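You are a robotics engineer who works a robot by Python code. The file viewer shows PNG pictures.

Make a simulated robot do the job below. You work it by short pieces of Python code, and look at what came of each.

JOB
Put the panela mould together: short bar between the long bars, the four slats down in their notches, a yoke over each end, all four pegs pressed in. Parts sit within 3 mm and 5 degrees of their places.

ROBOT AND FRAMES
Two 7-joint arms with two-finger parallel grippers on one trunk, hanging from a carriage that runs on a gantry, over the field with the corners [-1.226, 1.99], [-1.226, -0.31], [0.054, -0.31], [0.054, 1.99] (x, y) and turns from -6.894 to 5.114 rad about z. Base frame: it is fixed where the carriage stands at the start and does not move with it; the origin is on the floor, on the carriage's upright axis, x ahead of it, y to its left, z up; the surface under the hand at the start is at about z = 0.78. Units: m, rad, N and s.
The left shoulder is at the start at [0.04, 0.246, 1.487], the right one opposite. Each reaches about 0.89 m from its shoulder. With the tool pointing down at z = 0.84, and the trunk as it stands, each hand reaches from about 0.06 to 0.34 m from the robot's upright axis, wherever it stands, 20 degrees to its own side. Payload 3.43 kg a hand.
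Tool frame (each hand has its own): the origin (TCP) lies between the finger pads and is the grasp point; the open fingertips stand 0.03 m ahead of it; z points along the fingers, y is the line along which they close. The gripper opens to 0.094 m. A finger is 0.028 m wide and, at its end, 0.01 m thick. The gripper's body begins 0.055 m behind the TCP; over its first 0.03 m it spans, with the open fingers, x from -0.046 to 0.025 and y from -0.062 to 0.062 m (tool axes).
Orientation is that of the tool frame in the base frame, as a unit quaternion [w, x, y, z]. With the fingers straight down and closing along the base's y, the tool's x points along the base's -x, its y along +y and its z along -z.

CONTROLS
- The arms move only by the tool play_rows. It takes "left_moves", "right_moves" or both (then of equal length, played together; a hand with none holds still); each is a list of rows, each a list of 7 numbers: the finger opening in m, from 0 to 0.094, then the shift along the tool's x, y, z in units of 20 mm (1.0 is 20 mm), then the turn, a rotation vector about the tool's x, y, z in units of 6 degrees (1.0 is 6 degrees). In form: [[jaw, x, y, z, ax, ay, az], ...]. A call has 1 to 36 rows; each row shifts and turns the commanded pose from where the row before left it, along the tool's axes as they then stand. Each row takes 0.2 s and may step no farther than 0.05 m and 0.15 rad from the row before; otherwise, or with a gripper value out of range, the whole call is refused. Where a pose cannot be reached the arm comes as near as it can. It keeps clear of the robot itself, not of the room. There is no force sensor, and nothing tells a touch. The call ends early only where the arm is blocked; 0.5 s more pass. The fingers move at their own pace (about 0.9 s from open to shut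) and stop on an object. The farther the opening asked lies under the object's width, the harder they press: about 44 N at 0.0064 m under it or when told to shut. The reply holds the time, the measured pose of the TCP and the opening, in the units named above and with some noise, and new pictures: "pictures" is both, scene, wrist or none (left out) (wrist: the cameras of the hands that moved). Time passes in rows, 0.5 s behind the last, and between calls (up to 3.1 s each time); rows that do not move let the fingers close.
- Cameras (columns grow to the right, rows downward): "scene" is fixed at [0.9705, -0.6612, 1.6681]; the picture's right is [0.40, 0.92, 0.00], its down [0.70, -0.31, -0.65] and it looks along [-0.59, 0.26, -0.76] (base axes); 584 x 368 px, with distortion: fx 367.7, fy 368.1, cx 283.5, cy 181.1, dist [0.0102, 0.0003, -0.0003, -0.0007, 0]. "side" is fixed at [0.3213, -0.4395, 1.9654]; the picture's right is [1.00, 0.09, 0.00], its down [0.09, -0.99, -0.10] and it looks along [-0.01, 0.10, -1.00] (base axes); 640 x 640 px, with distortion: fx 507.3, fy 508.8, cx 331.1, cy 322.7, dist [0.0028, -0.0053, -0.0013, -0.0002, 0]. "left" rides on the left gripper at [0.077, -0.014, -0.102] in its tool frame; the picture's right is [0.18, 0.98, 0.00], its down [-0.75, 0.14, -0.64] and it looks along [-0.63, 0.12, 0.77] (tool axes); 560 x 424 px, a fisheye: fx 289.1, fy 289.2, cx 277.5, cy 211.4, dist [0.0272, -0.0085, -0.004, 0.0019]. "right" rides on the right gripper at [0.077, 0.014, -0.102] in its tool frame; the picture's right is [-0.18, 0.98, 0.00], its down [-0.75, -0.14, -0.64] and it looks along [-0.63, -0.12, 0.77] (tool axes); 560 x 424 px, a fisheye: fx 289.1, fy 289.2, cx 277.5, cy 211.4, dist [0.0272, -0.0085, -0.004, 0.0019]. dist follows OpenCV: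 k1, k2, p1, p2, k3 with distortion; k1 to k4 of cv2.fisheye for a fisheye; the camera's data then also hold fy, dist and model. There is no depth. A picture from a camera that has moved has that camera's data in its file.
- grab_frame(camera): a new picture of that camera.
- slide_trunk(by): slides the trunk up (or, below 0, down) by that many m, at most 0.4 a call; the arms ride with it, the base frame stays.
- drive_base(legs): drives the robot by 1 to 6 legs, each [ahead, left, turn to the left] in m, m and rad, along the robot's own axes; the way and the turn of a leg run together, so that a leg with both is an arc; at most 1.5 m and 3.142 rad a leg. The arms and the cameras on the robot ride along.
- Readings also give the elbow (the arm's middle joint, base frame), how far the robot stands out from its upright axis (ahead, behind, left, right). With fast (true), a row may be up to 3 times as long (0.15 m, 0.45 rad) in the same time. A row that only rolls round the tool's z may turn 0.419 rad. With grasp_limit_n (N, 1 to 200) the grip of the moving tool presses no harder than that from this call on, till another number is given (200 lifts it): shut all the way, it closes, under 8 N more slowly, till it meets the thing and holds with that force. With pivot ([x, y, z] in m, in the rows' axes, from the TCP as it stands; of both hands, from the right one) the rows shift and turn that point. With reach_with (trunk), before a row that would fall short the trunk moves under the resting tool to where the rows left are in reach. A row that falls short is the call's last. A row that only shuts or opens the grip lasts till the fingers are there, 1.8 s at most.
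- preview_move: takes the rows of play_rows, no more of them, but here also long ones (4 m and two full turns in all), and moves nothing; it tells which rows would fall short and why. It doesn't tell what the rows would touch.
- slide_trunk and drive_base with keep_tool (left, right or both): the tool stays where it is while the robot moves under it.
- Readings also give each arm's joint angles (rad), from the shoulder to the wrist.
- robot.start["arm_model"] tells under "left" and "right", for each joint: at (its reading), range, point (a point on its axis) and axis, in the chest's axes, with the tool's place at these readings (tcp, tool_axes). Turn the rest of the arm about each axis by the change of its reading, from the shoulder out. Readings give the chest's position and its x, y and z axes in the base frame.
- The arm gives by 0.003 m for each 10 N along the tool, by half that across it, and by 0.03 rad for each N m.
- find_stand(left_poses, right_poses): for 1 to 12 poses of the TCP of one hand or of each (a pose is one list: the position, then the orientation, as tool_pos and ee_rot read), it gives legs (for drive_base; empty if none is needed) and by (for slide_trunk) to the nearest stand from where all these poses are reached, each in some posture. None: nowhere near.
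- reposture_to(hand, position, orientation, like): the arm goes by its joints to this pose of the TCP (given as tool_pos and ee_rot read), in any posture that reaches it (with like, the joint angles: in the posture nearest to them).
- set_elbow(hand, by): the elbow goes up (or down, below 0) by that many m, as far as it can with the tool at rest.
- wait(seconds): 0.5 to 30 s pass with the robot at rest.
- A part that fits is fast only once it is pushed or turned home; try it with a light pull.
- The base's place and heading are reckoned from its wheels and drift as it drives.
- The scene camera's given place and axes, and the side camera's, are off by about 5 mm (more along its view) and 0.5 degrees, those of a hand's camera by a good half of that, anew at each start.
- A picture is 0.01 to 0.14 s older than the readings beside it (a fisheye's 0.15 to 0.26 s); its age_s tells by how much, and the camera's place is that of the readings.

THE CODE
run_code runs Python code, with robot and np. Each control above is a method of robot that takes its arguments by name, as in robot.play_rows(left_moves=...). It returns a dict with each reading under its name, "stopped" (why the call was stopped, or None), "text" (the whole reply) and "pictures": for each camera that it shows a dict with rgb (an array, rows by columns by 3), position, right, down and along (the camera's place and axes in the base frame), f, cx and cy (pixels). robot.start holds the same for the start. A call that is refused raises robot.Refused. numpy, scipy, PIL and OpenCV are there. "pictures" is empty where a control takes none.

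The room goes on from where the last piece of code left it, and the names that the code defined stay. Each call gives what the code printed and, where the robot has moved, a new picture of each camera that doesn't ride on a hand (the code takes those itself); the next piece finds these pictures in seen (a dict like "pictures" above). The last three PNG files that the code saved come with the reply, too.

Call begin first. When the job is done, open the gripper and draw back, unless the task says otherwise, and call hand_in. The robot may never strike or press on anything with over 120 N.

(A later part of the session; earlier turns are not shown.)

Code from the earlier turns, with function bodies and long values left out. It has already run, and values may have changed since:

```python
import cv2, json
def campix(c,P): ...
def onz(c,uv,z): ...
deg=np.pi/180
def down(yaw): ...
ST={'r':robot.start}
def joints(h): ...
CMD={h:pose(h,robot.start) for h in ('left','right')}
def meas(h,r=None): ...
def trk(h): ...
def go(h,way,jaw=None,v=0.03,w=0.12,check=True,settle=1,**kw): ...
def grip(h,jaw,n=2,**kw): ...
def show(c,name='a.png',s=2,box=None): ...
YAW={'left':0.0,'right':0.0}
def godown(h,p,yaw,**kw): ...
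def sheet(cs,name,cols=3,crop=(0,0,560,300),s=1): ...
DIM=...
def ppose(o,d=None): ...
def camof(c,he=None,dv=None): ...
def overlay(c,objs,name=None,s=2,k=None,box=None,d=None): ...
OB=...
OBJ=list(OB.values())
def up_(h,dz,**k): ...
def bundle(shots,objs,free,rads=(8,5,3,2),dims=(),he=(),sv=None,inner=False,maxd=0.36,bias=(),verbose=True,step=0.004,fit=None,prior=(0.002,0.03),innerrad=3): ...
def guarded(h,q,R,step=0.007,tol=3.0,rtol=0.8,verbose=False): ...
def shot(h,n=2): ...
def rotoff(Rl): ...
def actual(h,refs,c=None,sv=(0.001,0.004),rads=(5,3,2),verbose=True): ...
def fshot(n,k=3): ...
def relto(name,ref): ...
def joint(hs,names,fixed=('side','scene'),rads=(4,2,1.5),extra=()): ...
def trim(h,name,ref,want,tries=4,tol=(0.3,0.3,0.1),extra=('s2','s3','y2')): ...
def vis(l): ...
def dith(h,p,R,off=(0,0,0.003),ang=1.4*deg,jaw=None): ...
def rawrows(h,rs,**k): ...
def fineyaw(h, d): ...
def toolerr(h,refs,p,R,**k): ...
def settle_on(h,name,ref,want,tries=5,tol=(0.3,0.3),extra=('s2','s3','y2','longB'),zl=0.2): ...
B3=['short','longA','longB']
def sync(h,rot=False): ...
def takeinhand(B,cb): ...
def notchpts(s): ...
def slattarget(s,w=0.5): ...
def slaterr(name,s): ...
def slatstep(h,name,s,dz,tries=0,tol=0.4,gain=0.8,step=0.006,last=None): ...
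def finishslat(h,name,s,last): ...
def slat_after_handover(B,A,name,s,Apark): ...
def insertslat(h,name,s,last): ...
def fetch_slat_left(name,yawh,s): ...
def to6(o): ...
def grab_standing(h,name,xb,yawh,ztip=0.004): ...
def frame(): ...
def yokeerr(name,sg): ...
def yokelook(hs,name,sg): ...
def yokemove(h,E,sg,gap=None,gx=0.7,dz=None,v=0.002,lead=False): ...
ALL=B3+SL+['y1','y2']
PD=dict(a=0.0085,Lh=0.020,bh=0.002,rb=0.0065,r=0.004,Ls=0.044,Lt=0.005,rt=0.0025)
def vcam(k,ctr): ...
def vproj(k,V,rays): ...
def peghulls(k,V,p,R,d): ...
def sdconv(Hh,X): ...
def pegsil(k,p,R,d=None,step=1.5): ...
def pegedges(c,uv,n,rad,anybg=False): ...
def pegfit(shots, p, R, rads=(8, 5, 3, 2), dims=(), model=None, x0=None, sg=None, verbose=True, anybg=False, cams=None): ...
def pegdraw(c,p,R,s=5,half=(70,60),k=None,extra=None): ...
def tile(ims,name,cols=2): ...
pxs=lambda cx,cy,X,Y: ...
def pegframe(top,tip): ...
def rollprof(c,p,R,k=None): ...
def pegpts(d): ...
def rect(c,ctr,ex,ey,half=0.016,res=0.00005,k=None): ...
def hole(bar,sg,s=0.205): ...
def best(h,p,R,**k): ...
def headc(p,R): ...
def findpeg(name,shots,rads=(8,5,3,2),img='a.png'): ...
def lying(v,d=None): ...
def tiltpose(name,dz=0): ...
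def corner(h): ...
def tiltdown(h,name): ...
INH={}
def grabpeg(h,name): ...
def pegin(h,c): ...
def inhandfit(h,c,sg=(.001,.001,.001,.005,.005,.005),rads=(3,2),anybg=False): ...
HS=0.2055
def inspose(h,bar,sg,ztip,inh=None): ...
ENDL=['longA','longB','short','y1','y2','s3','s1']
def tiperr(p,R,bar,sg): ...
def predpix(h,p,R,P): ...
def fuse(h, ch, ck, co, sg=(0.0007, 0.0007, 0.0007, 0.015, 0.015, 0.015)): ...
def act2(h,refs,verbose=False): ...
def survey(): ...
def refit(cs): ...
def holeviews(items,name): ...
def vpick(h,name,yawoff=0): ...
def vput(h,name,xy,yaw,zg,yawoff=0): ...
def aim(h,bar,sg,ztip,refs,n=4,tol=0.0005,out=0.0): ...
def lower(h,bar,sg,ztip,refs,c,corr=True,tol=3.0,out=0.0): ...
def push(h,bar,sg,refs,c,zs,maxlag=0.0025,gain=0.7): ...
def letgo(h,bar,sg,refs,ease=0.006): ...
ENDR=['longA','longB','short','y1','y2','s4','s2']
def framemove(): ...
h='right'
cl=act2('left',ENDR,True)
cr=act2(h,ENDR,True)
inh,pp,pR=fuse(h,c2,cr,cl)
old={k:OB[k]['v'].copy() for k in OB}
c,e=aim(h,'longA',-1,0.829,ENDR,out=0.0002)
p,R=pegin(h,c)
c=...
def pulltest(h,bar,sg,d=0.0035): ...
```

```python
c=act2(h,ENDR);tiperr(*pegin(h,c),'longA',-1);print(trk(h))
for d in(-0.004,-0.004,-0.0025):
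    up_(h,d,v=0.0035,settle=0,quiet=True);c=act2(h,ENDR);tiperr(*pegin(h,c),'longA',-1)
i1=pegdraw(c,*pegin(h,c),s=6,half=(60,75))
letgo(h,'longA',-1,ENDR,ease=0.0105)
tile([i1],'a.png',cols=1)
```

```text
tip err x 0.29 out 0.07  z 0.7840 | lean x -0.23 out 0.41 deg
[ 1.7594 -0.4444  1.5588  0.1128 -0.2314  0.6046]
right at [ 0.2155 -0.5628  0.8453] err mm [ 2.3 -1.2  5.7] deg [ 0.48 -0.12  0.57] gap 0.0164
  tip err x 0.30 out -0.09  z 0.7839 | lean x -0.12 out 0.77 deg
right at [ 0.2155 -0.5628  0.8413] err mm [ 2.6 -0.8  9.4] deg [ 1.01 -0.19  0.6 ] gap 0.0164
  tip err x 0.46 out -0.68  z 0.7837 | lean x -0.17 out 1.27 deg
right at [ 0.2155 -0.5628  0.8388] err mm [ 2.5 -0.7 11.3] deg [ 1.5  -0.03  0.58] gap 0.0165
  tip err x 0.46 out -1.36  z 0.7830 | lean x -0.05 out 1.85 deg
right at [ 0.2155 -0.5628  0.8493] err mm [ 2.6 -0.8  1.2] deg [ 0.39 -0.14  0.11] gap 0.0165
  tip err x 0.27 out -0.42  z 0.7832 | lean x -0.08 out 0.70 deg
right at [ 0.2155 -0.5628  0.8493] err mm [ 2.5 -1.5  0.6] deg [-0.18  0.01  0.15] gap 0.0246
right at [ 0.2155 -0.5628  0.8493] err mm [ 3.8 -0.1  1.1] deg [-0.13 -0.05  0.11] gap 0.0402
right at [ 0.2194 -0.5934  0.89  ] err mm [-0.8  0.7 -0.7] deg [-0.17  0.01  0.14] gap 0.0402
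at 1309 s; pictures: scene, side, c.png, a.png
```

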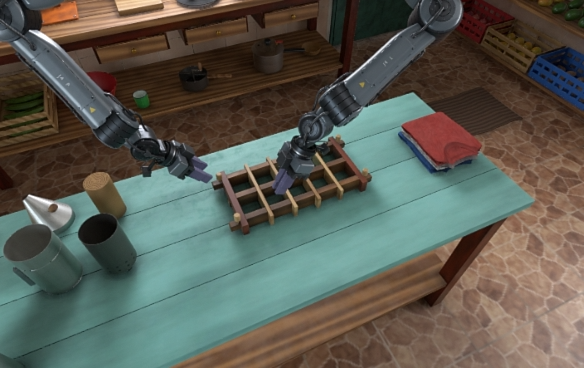

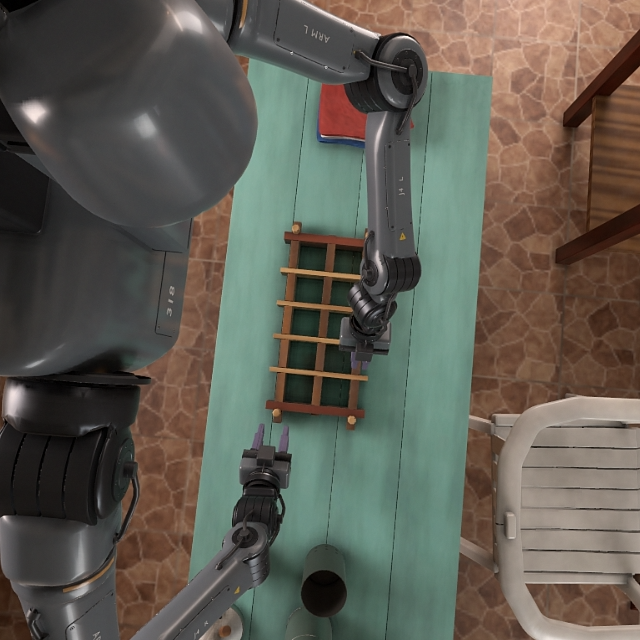

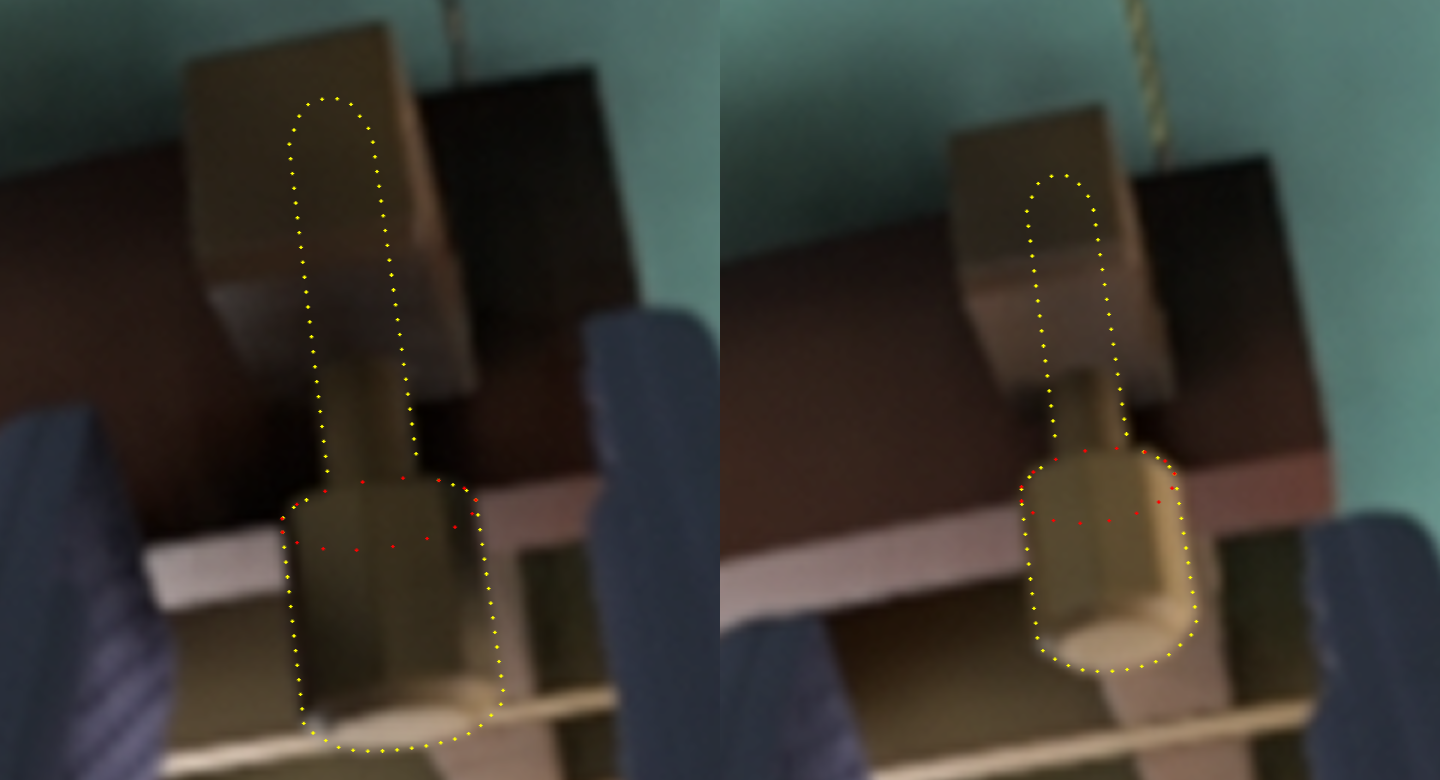

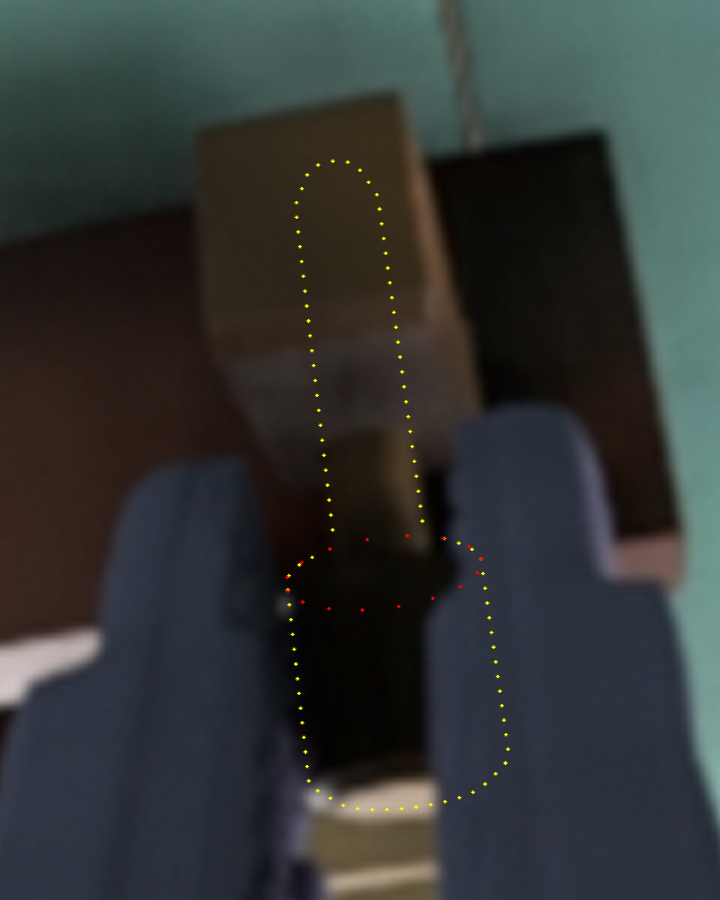

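```python
NOM=(np.array([-0.0018,0,0.0329]),np.array([[-0.7801,0,-0.6256],[0,1,0],[0.6256,0,-0.7801]]))
def regrip(h,bar,sg,refs):
    INH[h]=NOM;q,Rt=inspose(h,bar,sg,0.7848);z=Rt[:,2];sync(h)
    go(h,(q-z*0.05,Rt),jaw=0.04);shot(h,1);sync(h)
    for back in(0.02,0.008,0.0):
        c=act2(h,refs);pt=c['cmd'][0]+c['dv'][:3];guarded(h,CMD[h][0]+(q-z*back-pt),Rt,step=0.016);shot(h,1);sync(h)
    c=act2(h,refs);e=tiperr(*pegin(h,c),bar,sg);assert abs(e[0])<0.0015 and abs(e[1])<0.002
    qh=hole(bar,sg,HS)[0];tile([pegdraw(c,np.r_[qh[:2],0.8272],np.eye(3),s=5,half=(70,70))],'a.png',cols=1)
    grip(h,0.0,grasp_limit_n=15);grip(h,0.0,grasp_limit_n=30)
regrip('right','longB',-1,ENDR)
pulltest('right','longB',-1,d=0.003)
letgo('right','longB',-1,ENDR,ease=0.001)
```

```text
right at [ 0.3812 -0.5947  0.8915] err mm [-1.2 -0.3  0.5] deg [-0.18 -0.09  0.43] gap 0.0402
right guarded to [ 0.3822 -0.576   0.8686] err [-0.12 -0.2  -0.   -0.17 -0.22  0.37]
right guarded to [ 0.3832 -0.5682  0.8599] err [ 1.13  0.48 -0.91 -0.09 -0.1   0.3 ]
right guarded to [ 0.3823 -0.5634  0.8534] err [-1.88 -0.57 -0.69 -0.19 -0.04  0.31]
  tip err x -1.37 out -0.04  z 0.7850 | lean x -0.06 out -0.06 deg
right at [ 0.3813 -0.5637  0.8534] err mm [ 1.  -0.7  0.4] deg [-0.22 -0.18  0.26] gap 0.016
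right at [ 0.3813 -0.5637  0.8534] err mm [ 1.  -0.7  0.4] deg [-0.22 -0.16  0.18] gap 0.0157
hand rose mm [-1.5  0.9  1.1] lag [-0.5  0.3 -1.5] | tenon moved in picture px [0. 0.] if loose [-3.6 -2.2] | after [0.4 0. ] [-1.  -0.  -0.6]
right at [ 0.3813 -0.5637  0.8534] err mm [ 0.  -0.2 -0.1] deg [-0.26 -0.1   0.21] gap 0.0157
  tip err x 0.15 out -0.06  z 0.7852 | lean x -0.18 out -0.08 deg
right at [ 0.3813 -0.5637  0.8534] err mm [ 0.9  0.1 -0.1] deg [-0.31 -0.11  0.24] gap 0.0235
right at [ 0.3813 -0.5637  0.8534] err mm [ 0.9  0.1 -0.1] deg [-0.31 -0.11  0.24] gap 0.0398
right at [ 0.382  -0.5949  0.8923] err mm [-1.5  0.9 -0.3] deg [-0.25 -0.08  0.27] gap 0.0398
at 1328 s; pictures: scene, side, a.png, b.png, c.png
```

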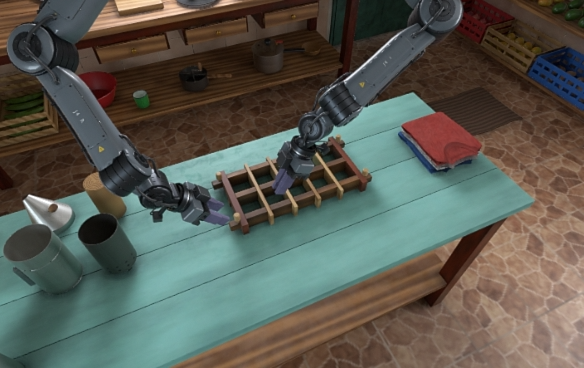

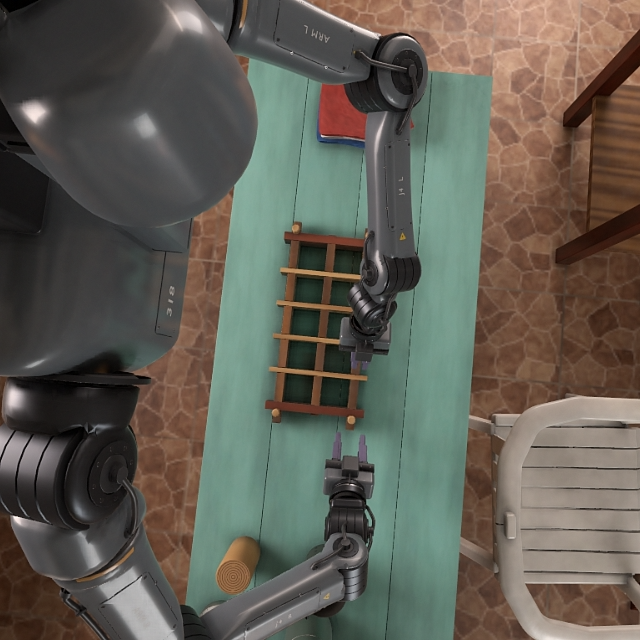

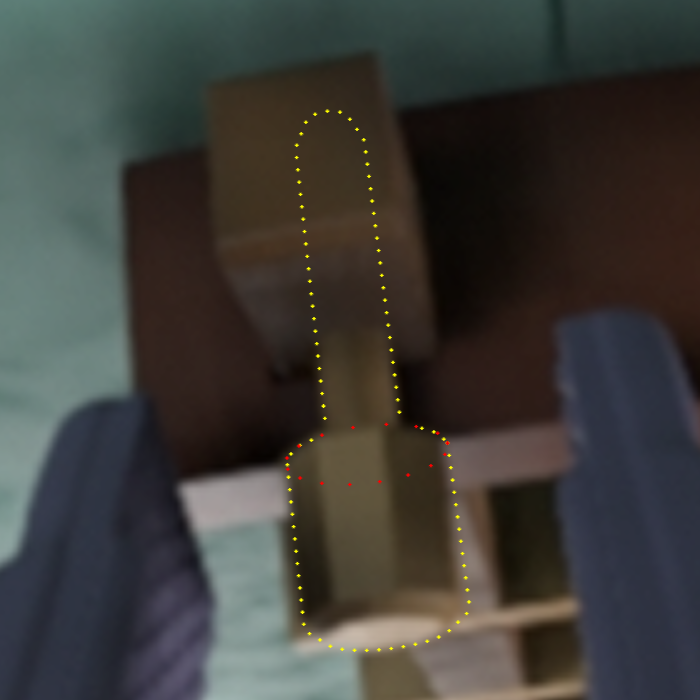

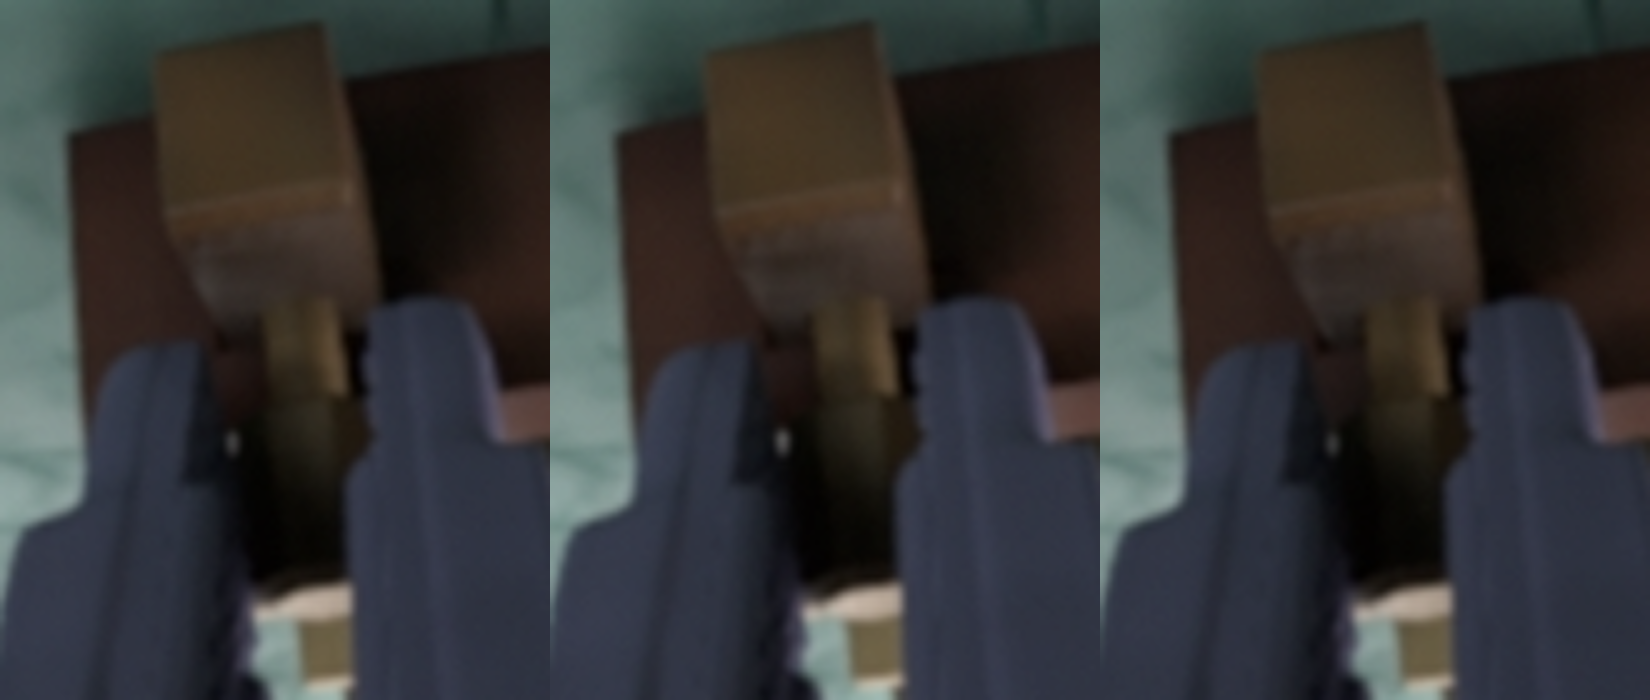

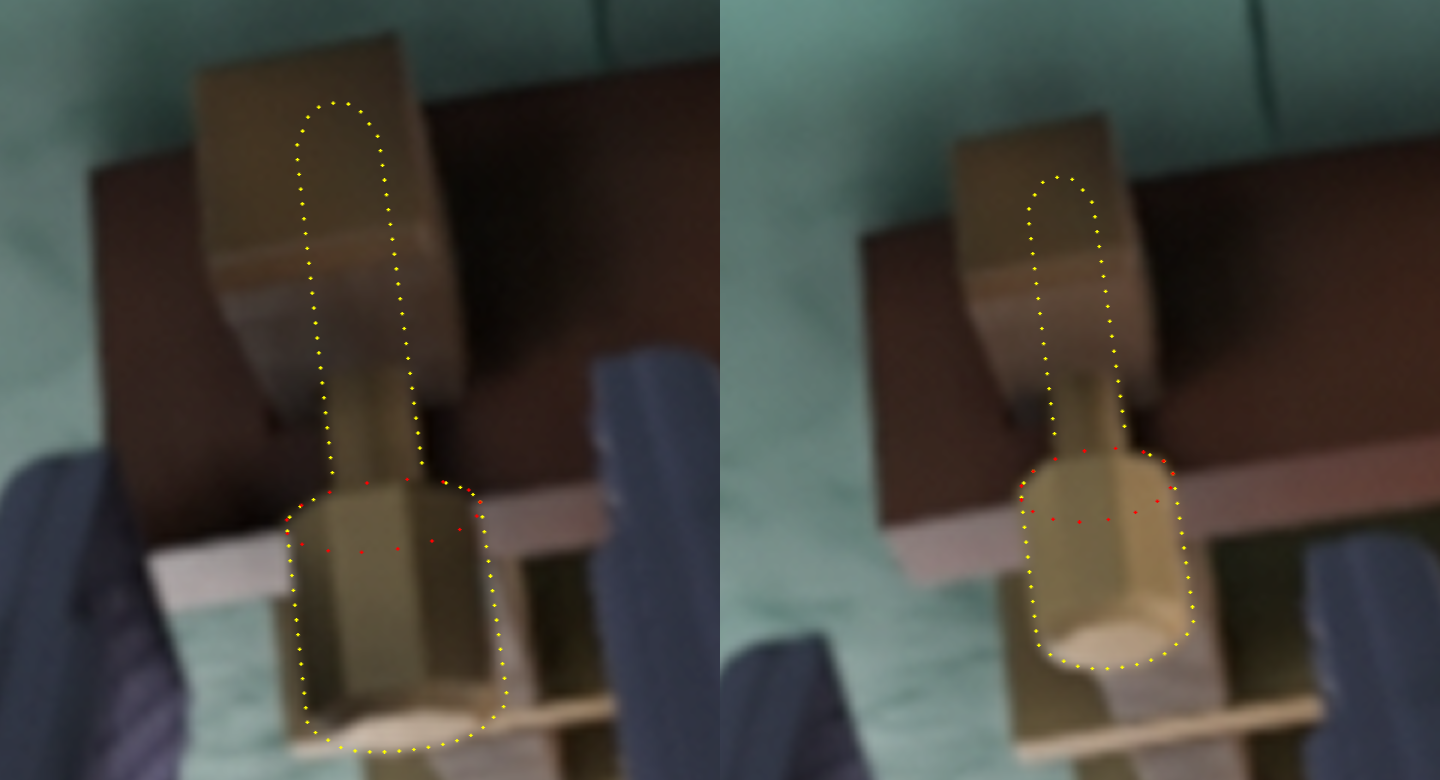

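```python
sync('right');go('right',(np.array([0.34,-0.62,0.97]),down(90*deg)));YAW['right']=90*deg
h='left';sync(h);INH[h]=NOM;q,Rt=inspose(h,'longB',1,0.7848)
go(h,[(np.array([0.385,-0.3,0.96]),CMD[h][1]),(np.array([0.385,-0.075,0.96]),Rt)],jaw=0.04)
regrip('left','longB',1,ENDL)
pulltest('left','longB',1,d=0.003)
letgo('left','longB',1,ENDL,ease=0.001)
```

```text
right at [ 0.34 -0.62  0.97] err mm [1.9 0.4 0.5] deg [-0.05 -0.07  0.06] gap 0.0398
left at [ 0.385 -0.075  0.96 ] err mm [-0.9  0.6 -1.7] deg [-0.09  0.01 -0.1 ] gap 0.0402
left at [ 0.3849 -0.0772  0.8915] err mm [ 1.1 -2.1  0.8] deg [-0.07  0.05 -0.08] gap 0.0402
left guarded to [ 0.3845 -0.0962  0.8671] err [ 0.94  1.85  0.48 -0.04  0.04 -0.06]
left guarded to [ 0.3851 -0.1034  0.8575] err [-0.17 -0.61 -0.17 -0.13  0.06 -0.11]
left guarded to [ 0.3848 -0.1087  0.8511] err [ 0.46 -0.51  1.09 -0.11  0.07 -0.06]
  tip err x 0.69 out -0.36  z 0.7849 | lean x -0.10 out 0.09 deg
left at [ 0.3854 -0.1093  0.8521] err mm [-0.2  0.  -0.1] deg [-0.05  0.04 -0.08] gap 0.0159
left at [ 0.3854 -0.1093  0.8521] err mm [-0.1  0.  -0.1] deg [-0.05  0.   -0.12] gap 0.0154
hand rose mm [-1.7 -0.5  1.8] lag [-1.5 -0.6 -1.2] | tenon moved in picture px [0.2 0. ] if loose [ 4.  -3.1] | after [0.  0.2] [-0.6  0.7 -0.6]
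left at [ 0.3854 -0.1093  0.8521] err mm [-0.7  0.7 -0.4] deg [-0.08  0.12 -0.14] gap 0.0154
  tip err x 0.00 out -0.41  z 0.7848 | lean x -0.13 out 0.18 deg
left at [ 0.3854 -0.1093  0.8521] err mm [-0.7  0.6 -0.7] deg [-0.04  0.17 -0.15] gap 0.0236
left at [ 0.3854 -0.1093  0.8521] err mm [-0.7  0.6 -0.7] deg [-0.04  0.17 -0.15] gap 0.0406
left at [ 0.3849 -0.0775  0.8903] err mm [ 0.2  0.3 -0. ] deg [ 0.06  0.16 -0.17] gap 0.0406
at 1351 s; pictures: scene, side, a.png, b.png, c.png
```

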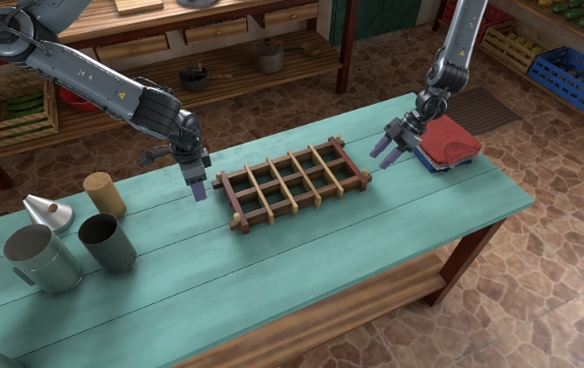

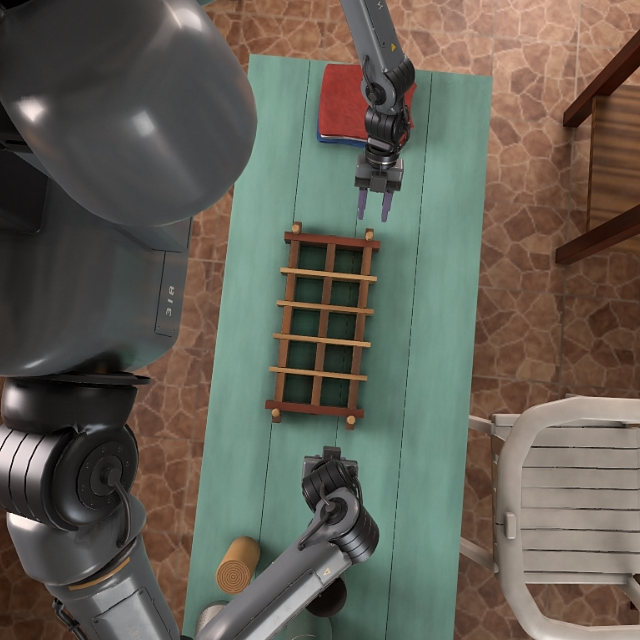

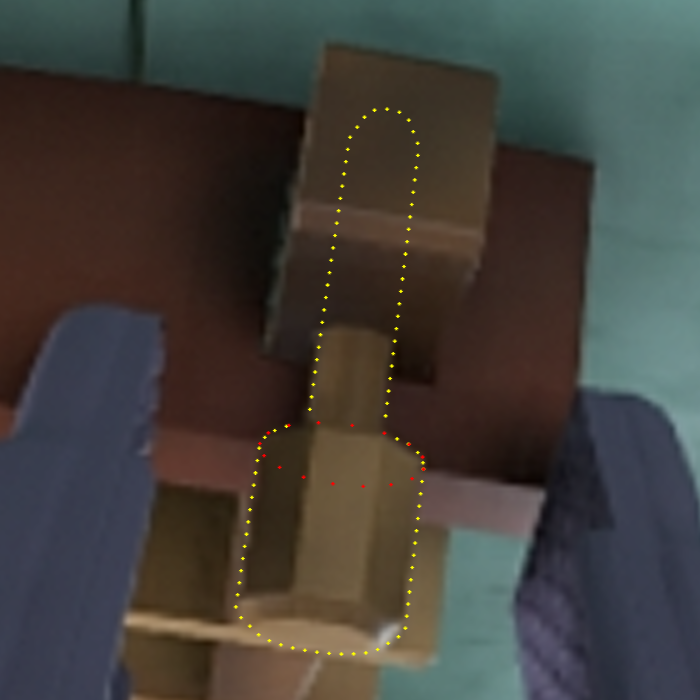

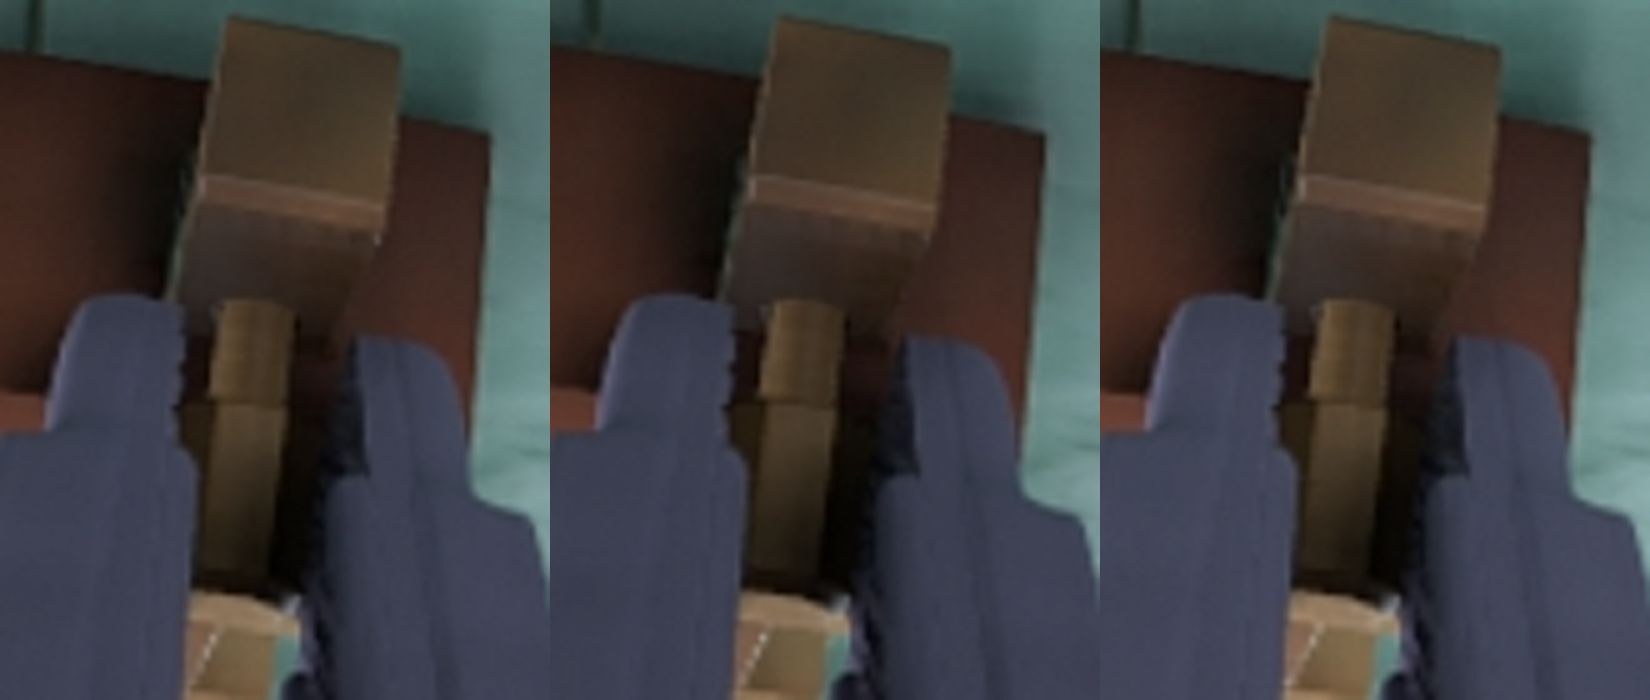

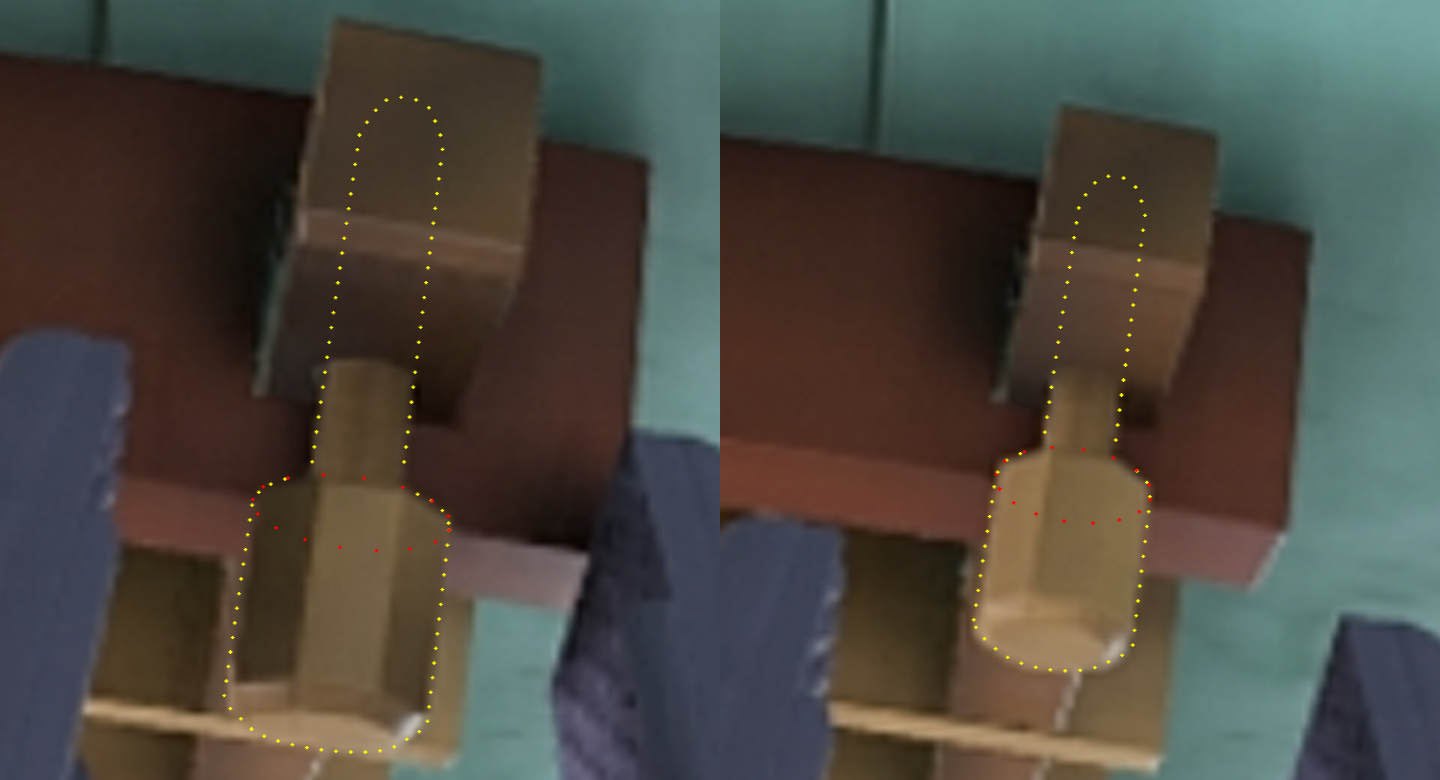

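```python
S3=survey();h='left'
for x,y,yw in[(0.42,-0.25,-180),(0.40,-0.40,-180),(0.20,-0.40,0),(0.20,-0.25,0)]:
    sync(h);godown(h,[x,y,0.915],yw*deg,quiet=True);c=shot(h);c['cmd']=c['meas'];S3.append(c)
sync(h);godown(h,[0.33,-0.04,0.97],-90*deg,quiet=True)
refit(S3+[fshot('side')])
FO={}
for k in OB:
    p,R=ppose(OB[k]);FO[k]=dict(OB[k],mode='free',v=np.r_[p,0,0,0],R0=R,prior=[.002]*3+[.02]*3)
bundle(S3,list(FO.values()),list(FO.values()),rads=(3,2,1.5),sv=(0.0008,0.003),inner=True,step=0.003)
m,ex,ey,fy=frame();F=np.stack([ex,ey,[0,0,1]],1);m=np.mean([ppose(FO[k])[0] for k in B3],0)
nom={'short':(0,0),'longA':(-.083,0),'longB':(.083,0),'s4':(0,-.1125),'s2':(0,-.0375),'s1':(0,.0375),'s3':(0,.1125),'y1':(0,-.1915),'y2':(0,.1915)}
for k in ALL:
    p,R=ppose(FO[k]);e=F.T@(p-m)-np.r_[nom[k],0];X=F.T@R[:,0];yw=(np.arctan2(X[1],X[0])/deg+45)%90-45
    print('%-6s off mm'%k,np.round(e*1000,2),'yaw %.2f tilt %.2f deg'%(yw,np.arccos(abs(R[2,2]))/deg))
sheet(S3[4:],'a.png',cols=2,crop=(0,0,560,300),s=1.5);sheet(S3[:4],'b.png',cols=2,crop=(0,0,560,300),s=1.5)
ims=[]
for (bar,sg),cs in{('longB',-1):(0,1,5),('longA',-1):(1,0,6),('longA',1):(2,3,7),('longB',1):(3,2,4)}.items():
    q=hole(bar,sg,HS)[0];ims+=[pegdraw(S3[i],np.r_[q[:2],0.8272],np.eye(3),s=5,half=(35,35)) for i in cs]
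tile(ims,'c.png',cols=6)
```

```text
n 9116 med 0.181 in.5 0.82
{'longA': [-0.49, -0.49, 0.0], 'longB': [-0.35, 0.55, 0.0], 'short': [-0.26, 0.3, 0.0], 'y1': [-0.54, -0.25, 0.0], 'y2': [-0.32, 0.3, 0.0], 's1': [-0.12, 0.28, 0.0], 's2': [-0.35, 0.1, 0.0], 's3': [-0.35, 0.27, 0.0], 's4': [-0.25, 0.02, 0.0]}
  yoke dx [-0.24 -0.32  0.5 ] gap [0.09 0.64 0.87] dz [0. 0. 0.] yaw 0.26 roll -0.0 frame [ 299.6 -335.8] -0.25
  yoke dx [ 0.63  0.4  -0.47] gap [ 1.    0.15 -0.38] dz [0. 0. 0.] yaw 0.05 roll -0.0 frame [ 299.6 -335.8] -0.25
  slat-notch dx [-0.21 -0.32  0.15] dy [-0.05 -0.61 -0.87] dz [0. 0. 0.] yaw -0.02 roll 0.0
  slat-notch dx [ 0.14 -0.    0.14] dy [-0.15 -0.58 -0.71] dz [0. 0. 0.] yaw 0.07 roll 0.0
  slat-notch dx [ 0.29  0.12 -0.07] dy [-0.1  -0.58 -0.75] dz [0. 0. 0.] yaw 0.04 roll 0.0
  slat-notch dx [ 0.33  0.13 -0.39] dy [ 0.08 -0.45 -0.67] dz [0. 0. 0.] yaw 0.01 roll 0.0
  n 7233 med 0.181 in.5 0.83
short  off mm [0.03 0.16 0.08] yaw 0.09 tilt 0.09 deg
longA  off mm [-0.14 -1.1  -0.18] yaw 0.11 tilt 0.13 deg
longB  off mm [0.11 0.94 0.11] yaw -0.16 tilt 0.24 deg
s4     off mm [-0.17 -0.8  -0.01] yaw 0.25 tilt 0.19 deg
s2     off mm [ 0.   -0.8  -0.24] yaw 0.31 tilt 0.03 deg
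s1     off mm [ 0.03 -0.69 -0.03] yaw 0.29 tilt 0.17 deg
s3     off mm [-0.04 -0.5  -0.01] yaw 0.29 tilt 0.11 deg
y1     off mm [-0.06 -0.87 -0.06] yaw 0.30 tilt 0.33 deg
y2     off mm [ 0.11  0.23 -0.06] yaw 0.11 tilt 0.28 deg
at 1383 s; pictures: scene, side, a.png, b.png
```

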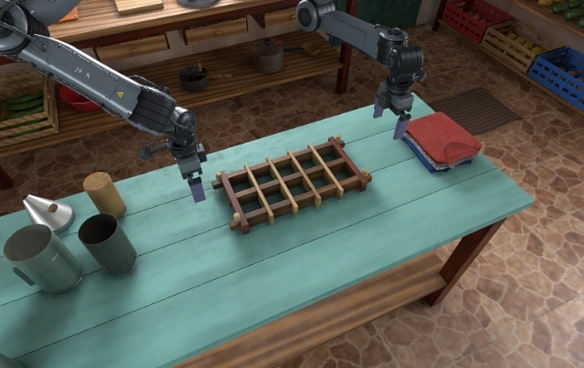

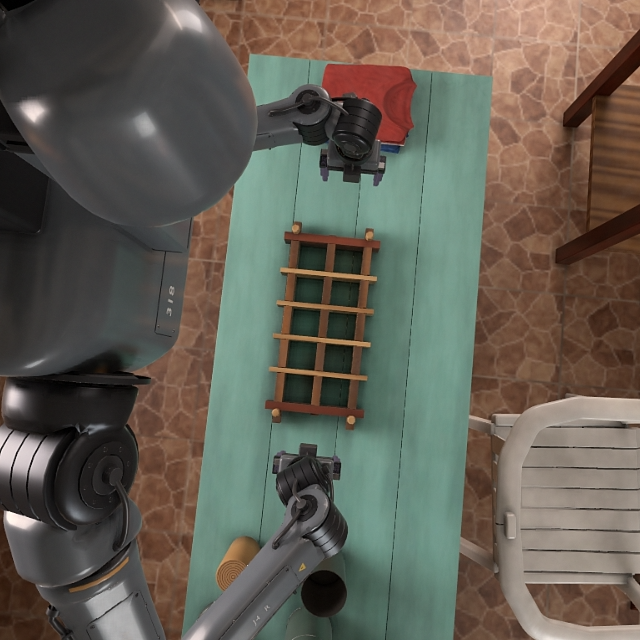

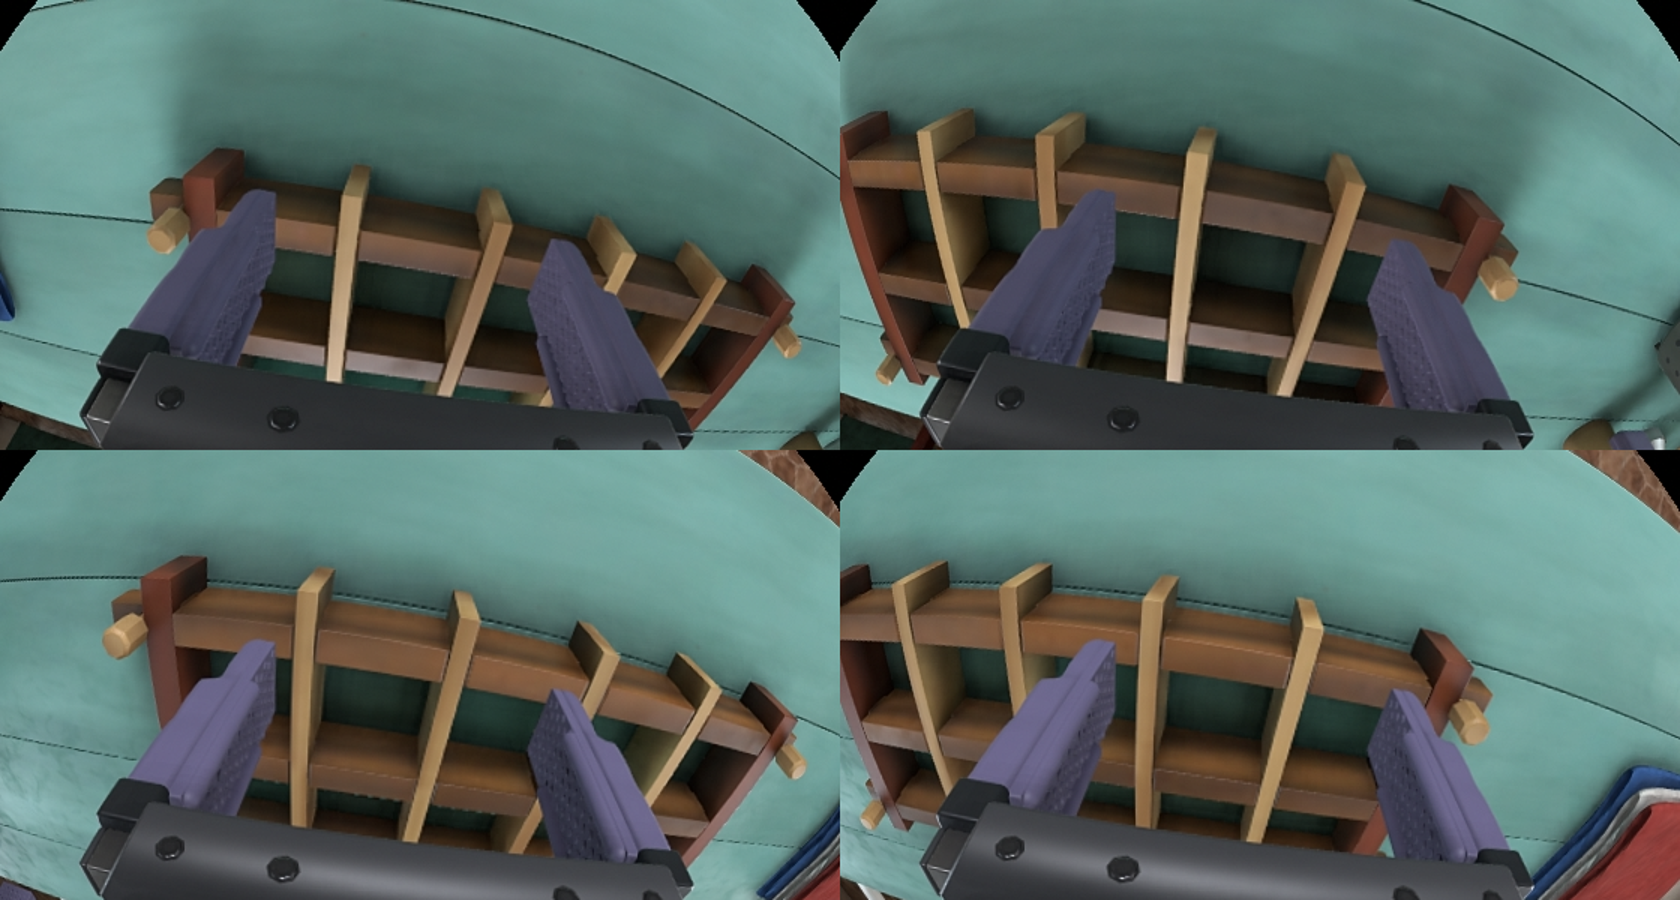

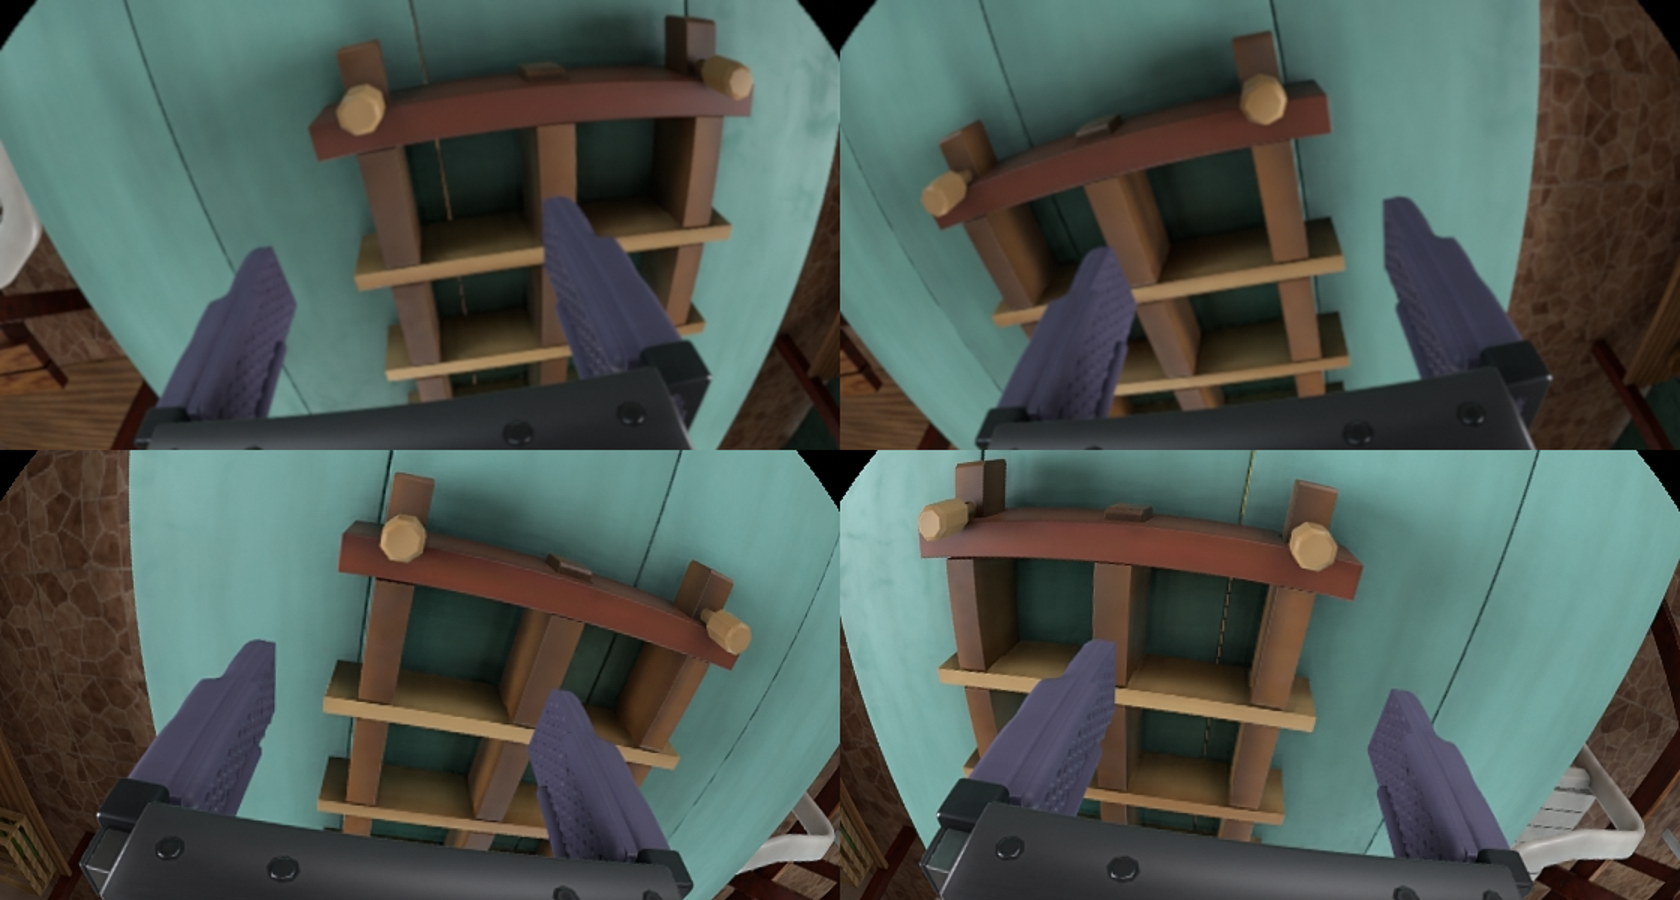

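```python
def skew(O=None):
    O=O or OB;P=[ppose(O[k]) for k in B3];a=np.mean([np.arctan2(*(R[:2,0]*np.sign(R[1,0]))[::-1]) for p,R in P]);e=np.array([np.cos(a),np.sin(a),0])
    return round(float((ppose(O['longB'])[0]-ppose(O['longA'])[0])@e*1000),2)
print('skew',skew(),skew(FO),joints('left'),ST['r']['left_elbow'])
sync('right');go('right',(np.array([0.30,-0.50,0.915]),down(90*deg)),quiet=True)
cr0=act2('right',ENDR,True)
def track(c0,c,P,w=14):
    k=camof(c0,dv=c0['dv']);u=np.round(campix(k,P)[0]).astype(int);s=8
    T=c0['img'][u[1]-w:u[1]+w,u[0]-w:u[0]+w].astype(np.float32);I=c['img'][u[1]-w-7:u[1]+w+7,u[0]-w-7:u[0]+w+7].astype(np.float32)
    M=cv2.matchTemplate(cv2.resize(I,None,fx=s,fy=s,interpolation=cv2.INTER_CUBIC),cv2.resize(T,None,fx=s,fy=s,interpolation=cv2.INTER_CUBIC),cv2.TM_CCOEFF_NORMED);d=np.array(cv2.minMaxLoc(M)[3])/s-7
    return np.round((onz(k,u+d,P[2])[0]-onz(k,u,P[2])[0])[:2]*1000,2)
def moved():
    c=shot('right');return {b:track(cr0,c,np.r_[hole(b,-1,HS)[0][:2],0.845]).tolist() for b in('longA','longB')}
h='left';m,ex,ey,fy=frame();Rt=down(-90*deg+fy);tipB=hole('longB',1,DIM['Ll'])[0];t0=tipB+ey*0.0155;t0[2]=DIM['z0']+0.046
sync(h);go(h,(t0+ey*0.014+[0,0,0.08],Rt),jaw=0.0,grasp_limit_n=15);YAW[h]=-90*deg;shot(h,1);sync(h);print(joints(h),ST['r']['left_elbow'])
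c=act2(h,ENDL,True);print(np.round(c['dv']*1000,2));i0=overlay(c,OBJ,s=2,box=(100,0,460,250))
go(h,(t0+ey*0.014,Rt),v=0.012);shot(h,1);sync(h)
c=act2(h,ENDL,True);dv=c['dv'];pt=c['cmd'][0]+dv[:3];print('to face mm',np.round((t0-pt)*1000,2),moved());i1=overlay(c,OBJ,s=2,box=(100,0,460,250))
tile([i0,i1],'a.png');show(cr0,'b.png',s=2,box=(0,0,560,260))
```

```text
skew 1.53 2.0 [-0.391 -0.194  0.283  2.11  -0.548 -1.702 -1.356] [-0.0163, -0.1177, 1.1511]
  n 1060 med 0.27 in.5 0.75
left at [ 0.3845 -0.0758  0.9061] err mm [1.9 1.1 0.3] deg [ 0.19 -0.13 -0.05] gap 0.079
[-0.244 -0.003  0.061  1.801 -0.494 -1.552 -1.138] [0.0315, -0.0587, 1.1313]
  n 574 med 0.221 in.5 0.78
[-0.75  0.31  0.31 -0.07  0.76  0.43]
left at [ 0.3845 -0.0758  0.8261] err mm [-1.2 -0.8 -0.2] deg [0.2  0.02 0.  ] gap 0.0
  n 273 med 0.176 in.5 0.85
to face mm [  1.49 -13.09   0.13] {'longA': [-0.08, -0.07], 'longB': [0.04, 0.08]}
at 1393 s; pictures: scene, side, a.png, b.png
```

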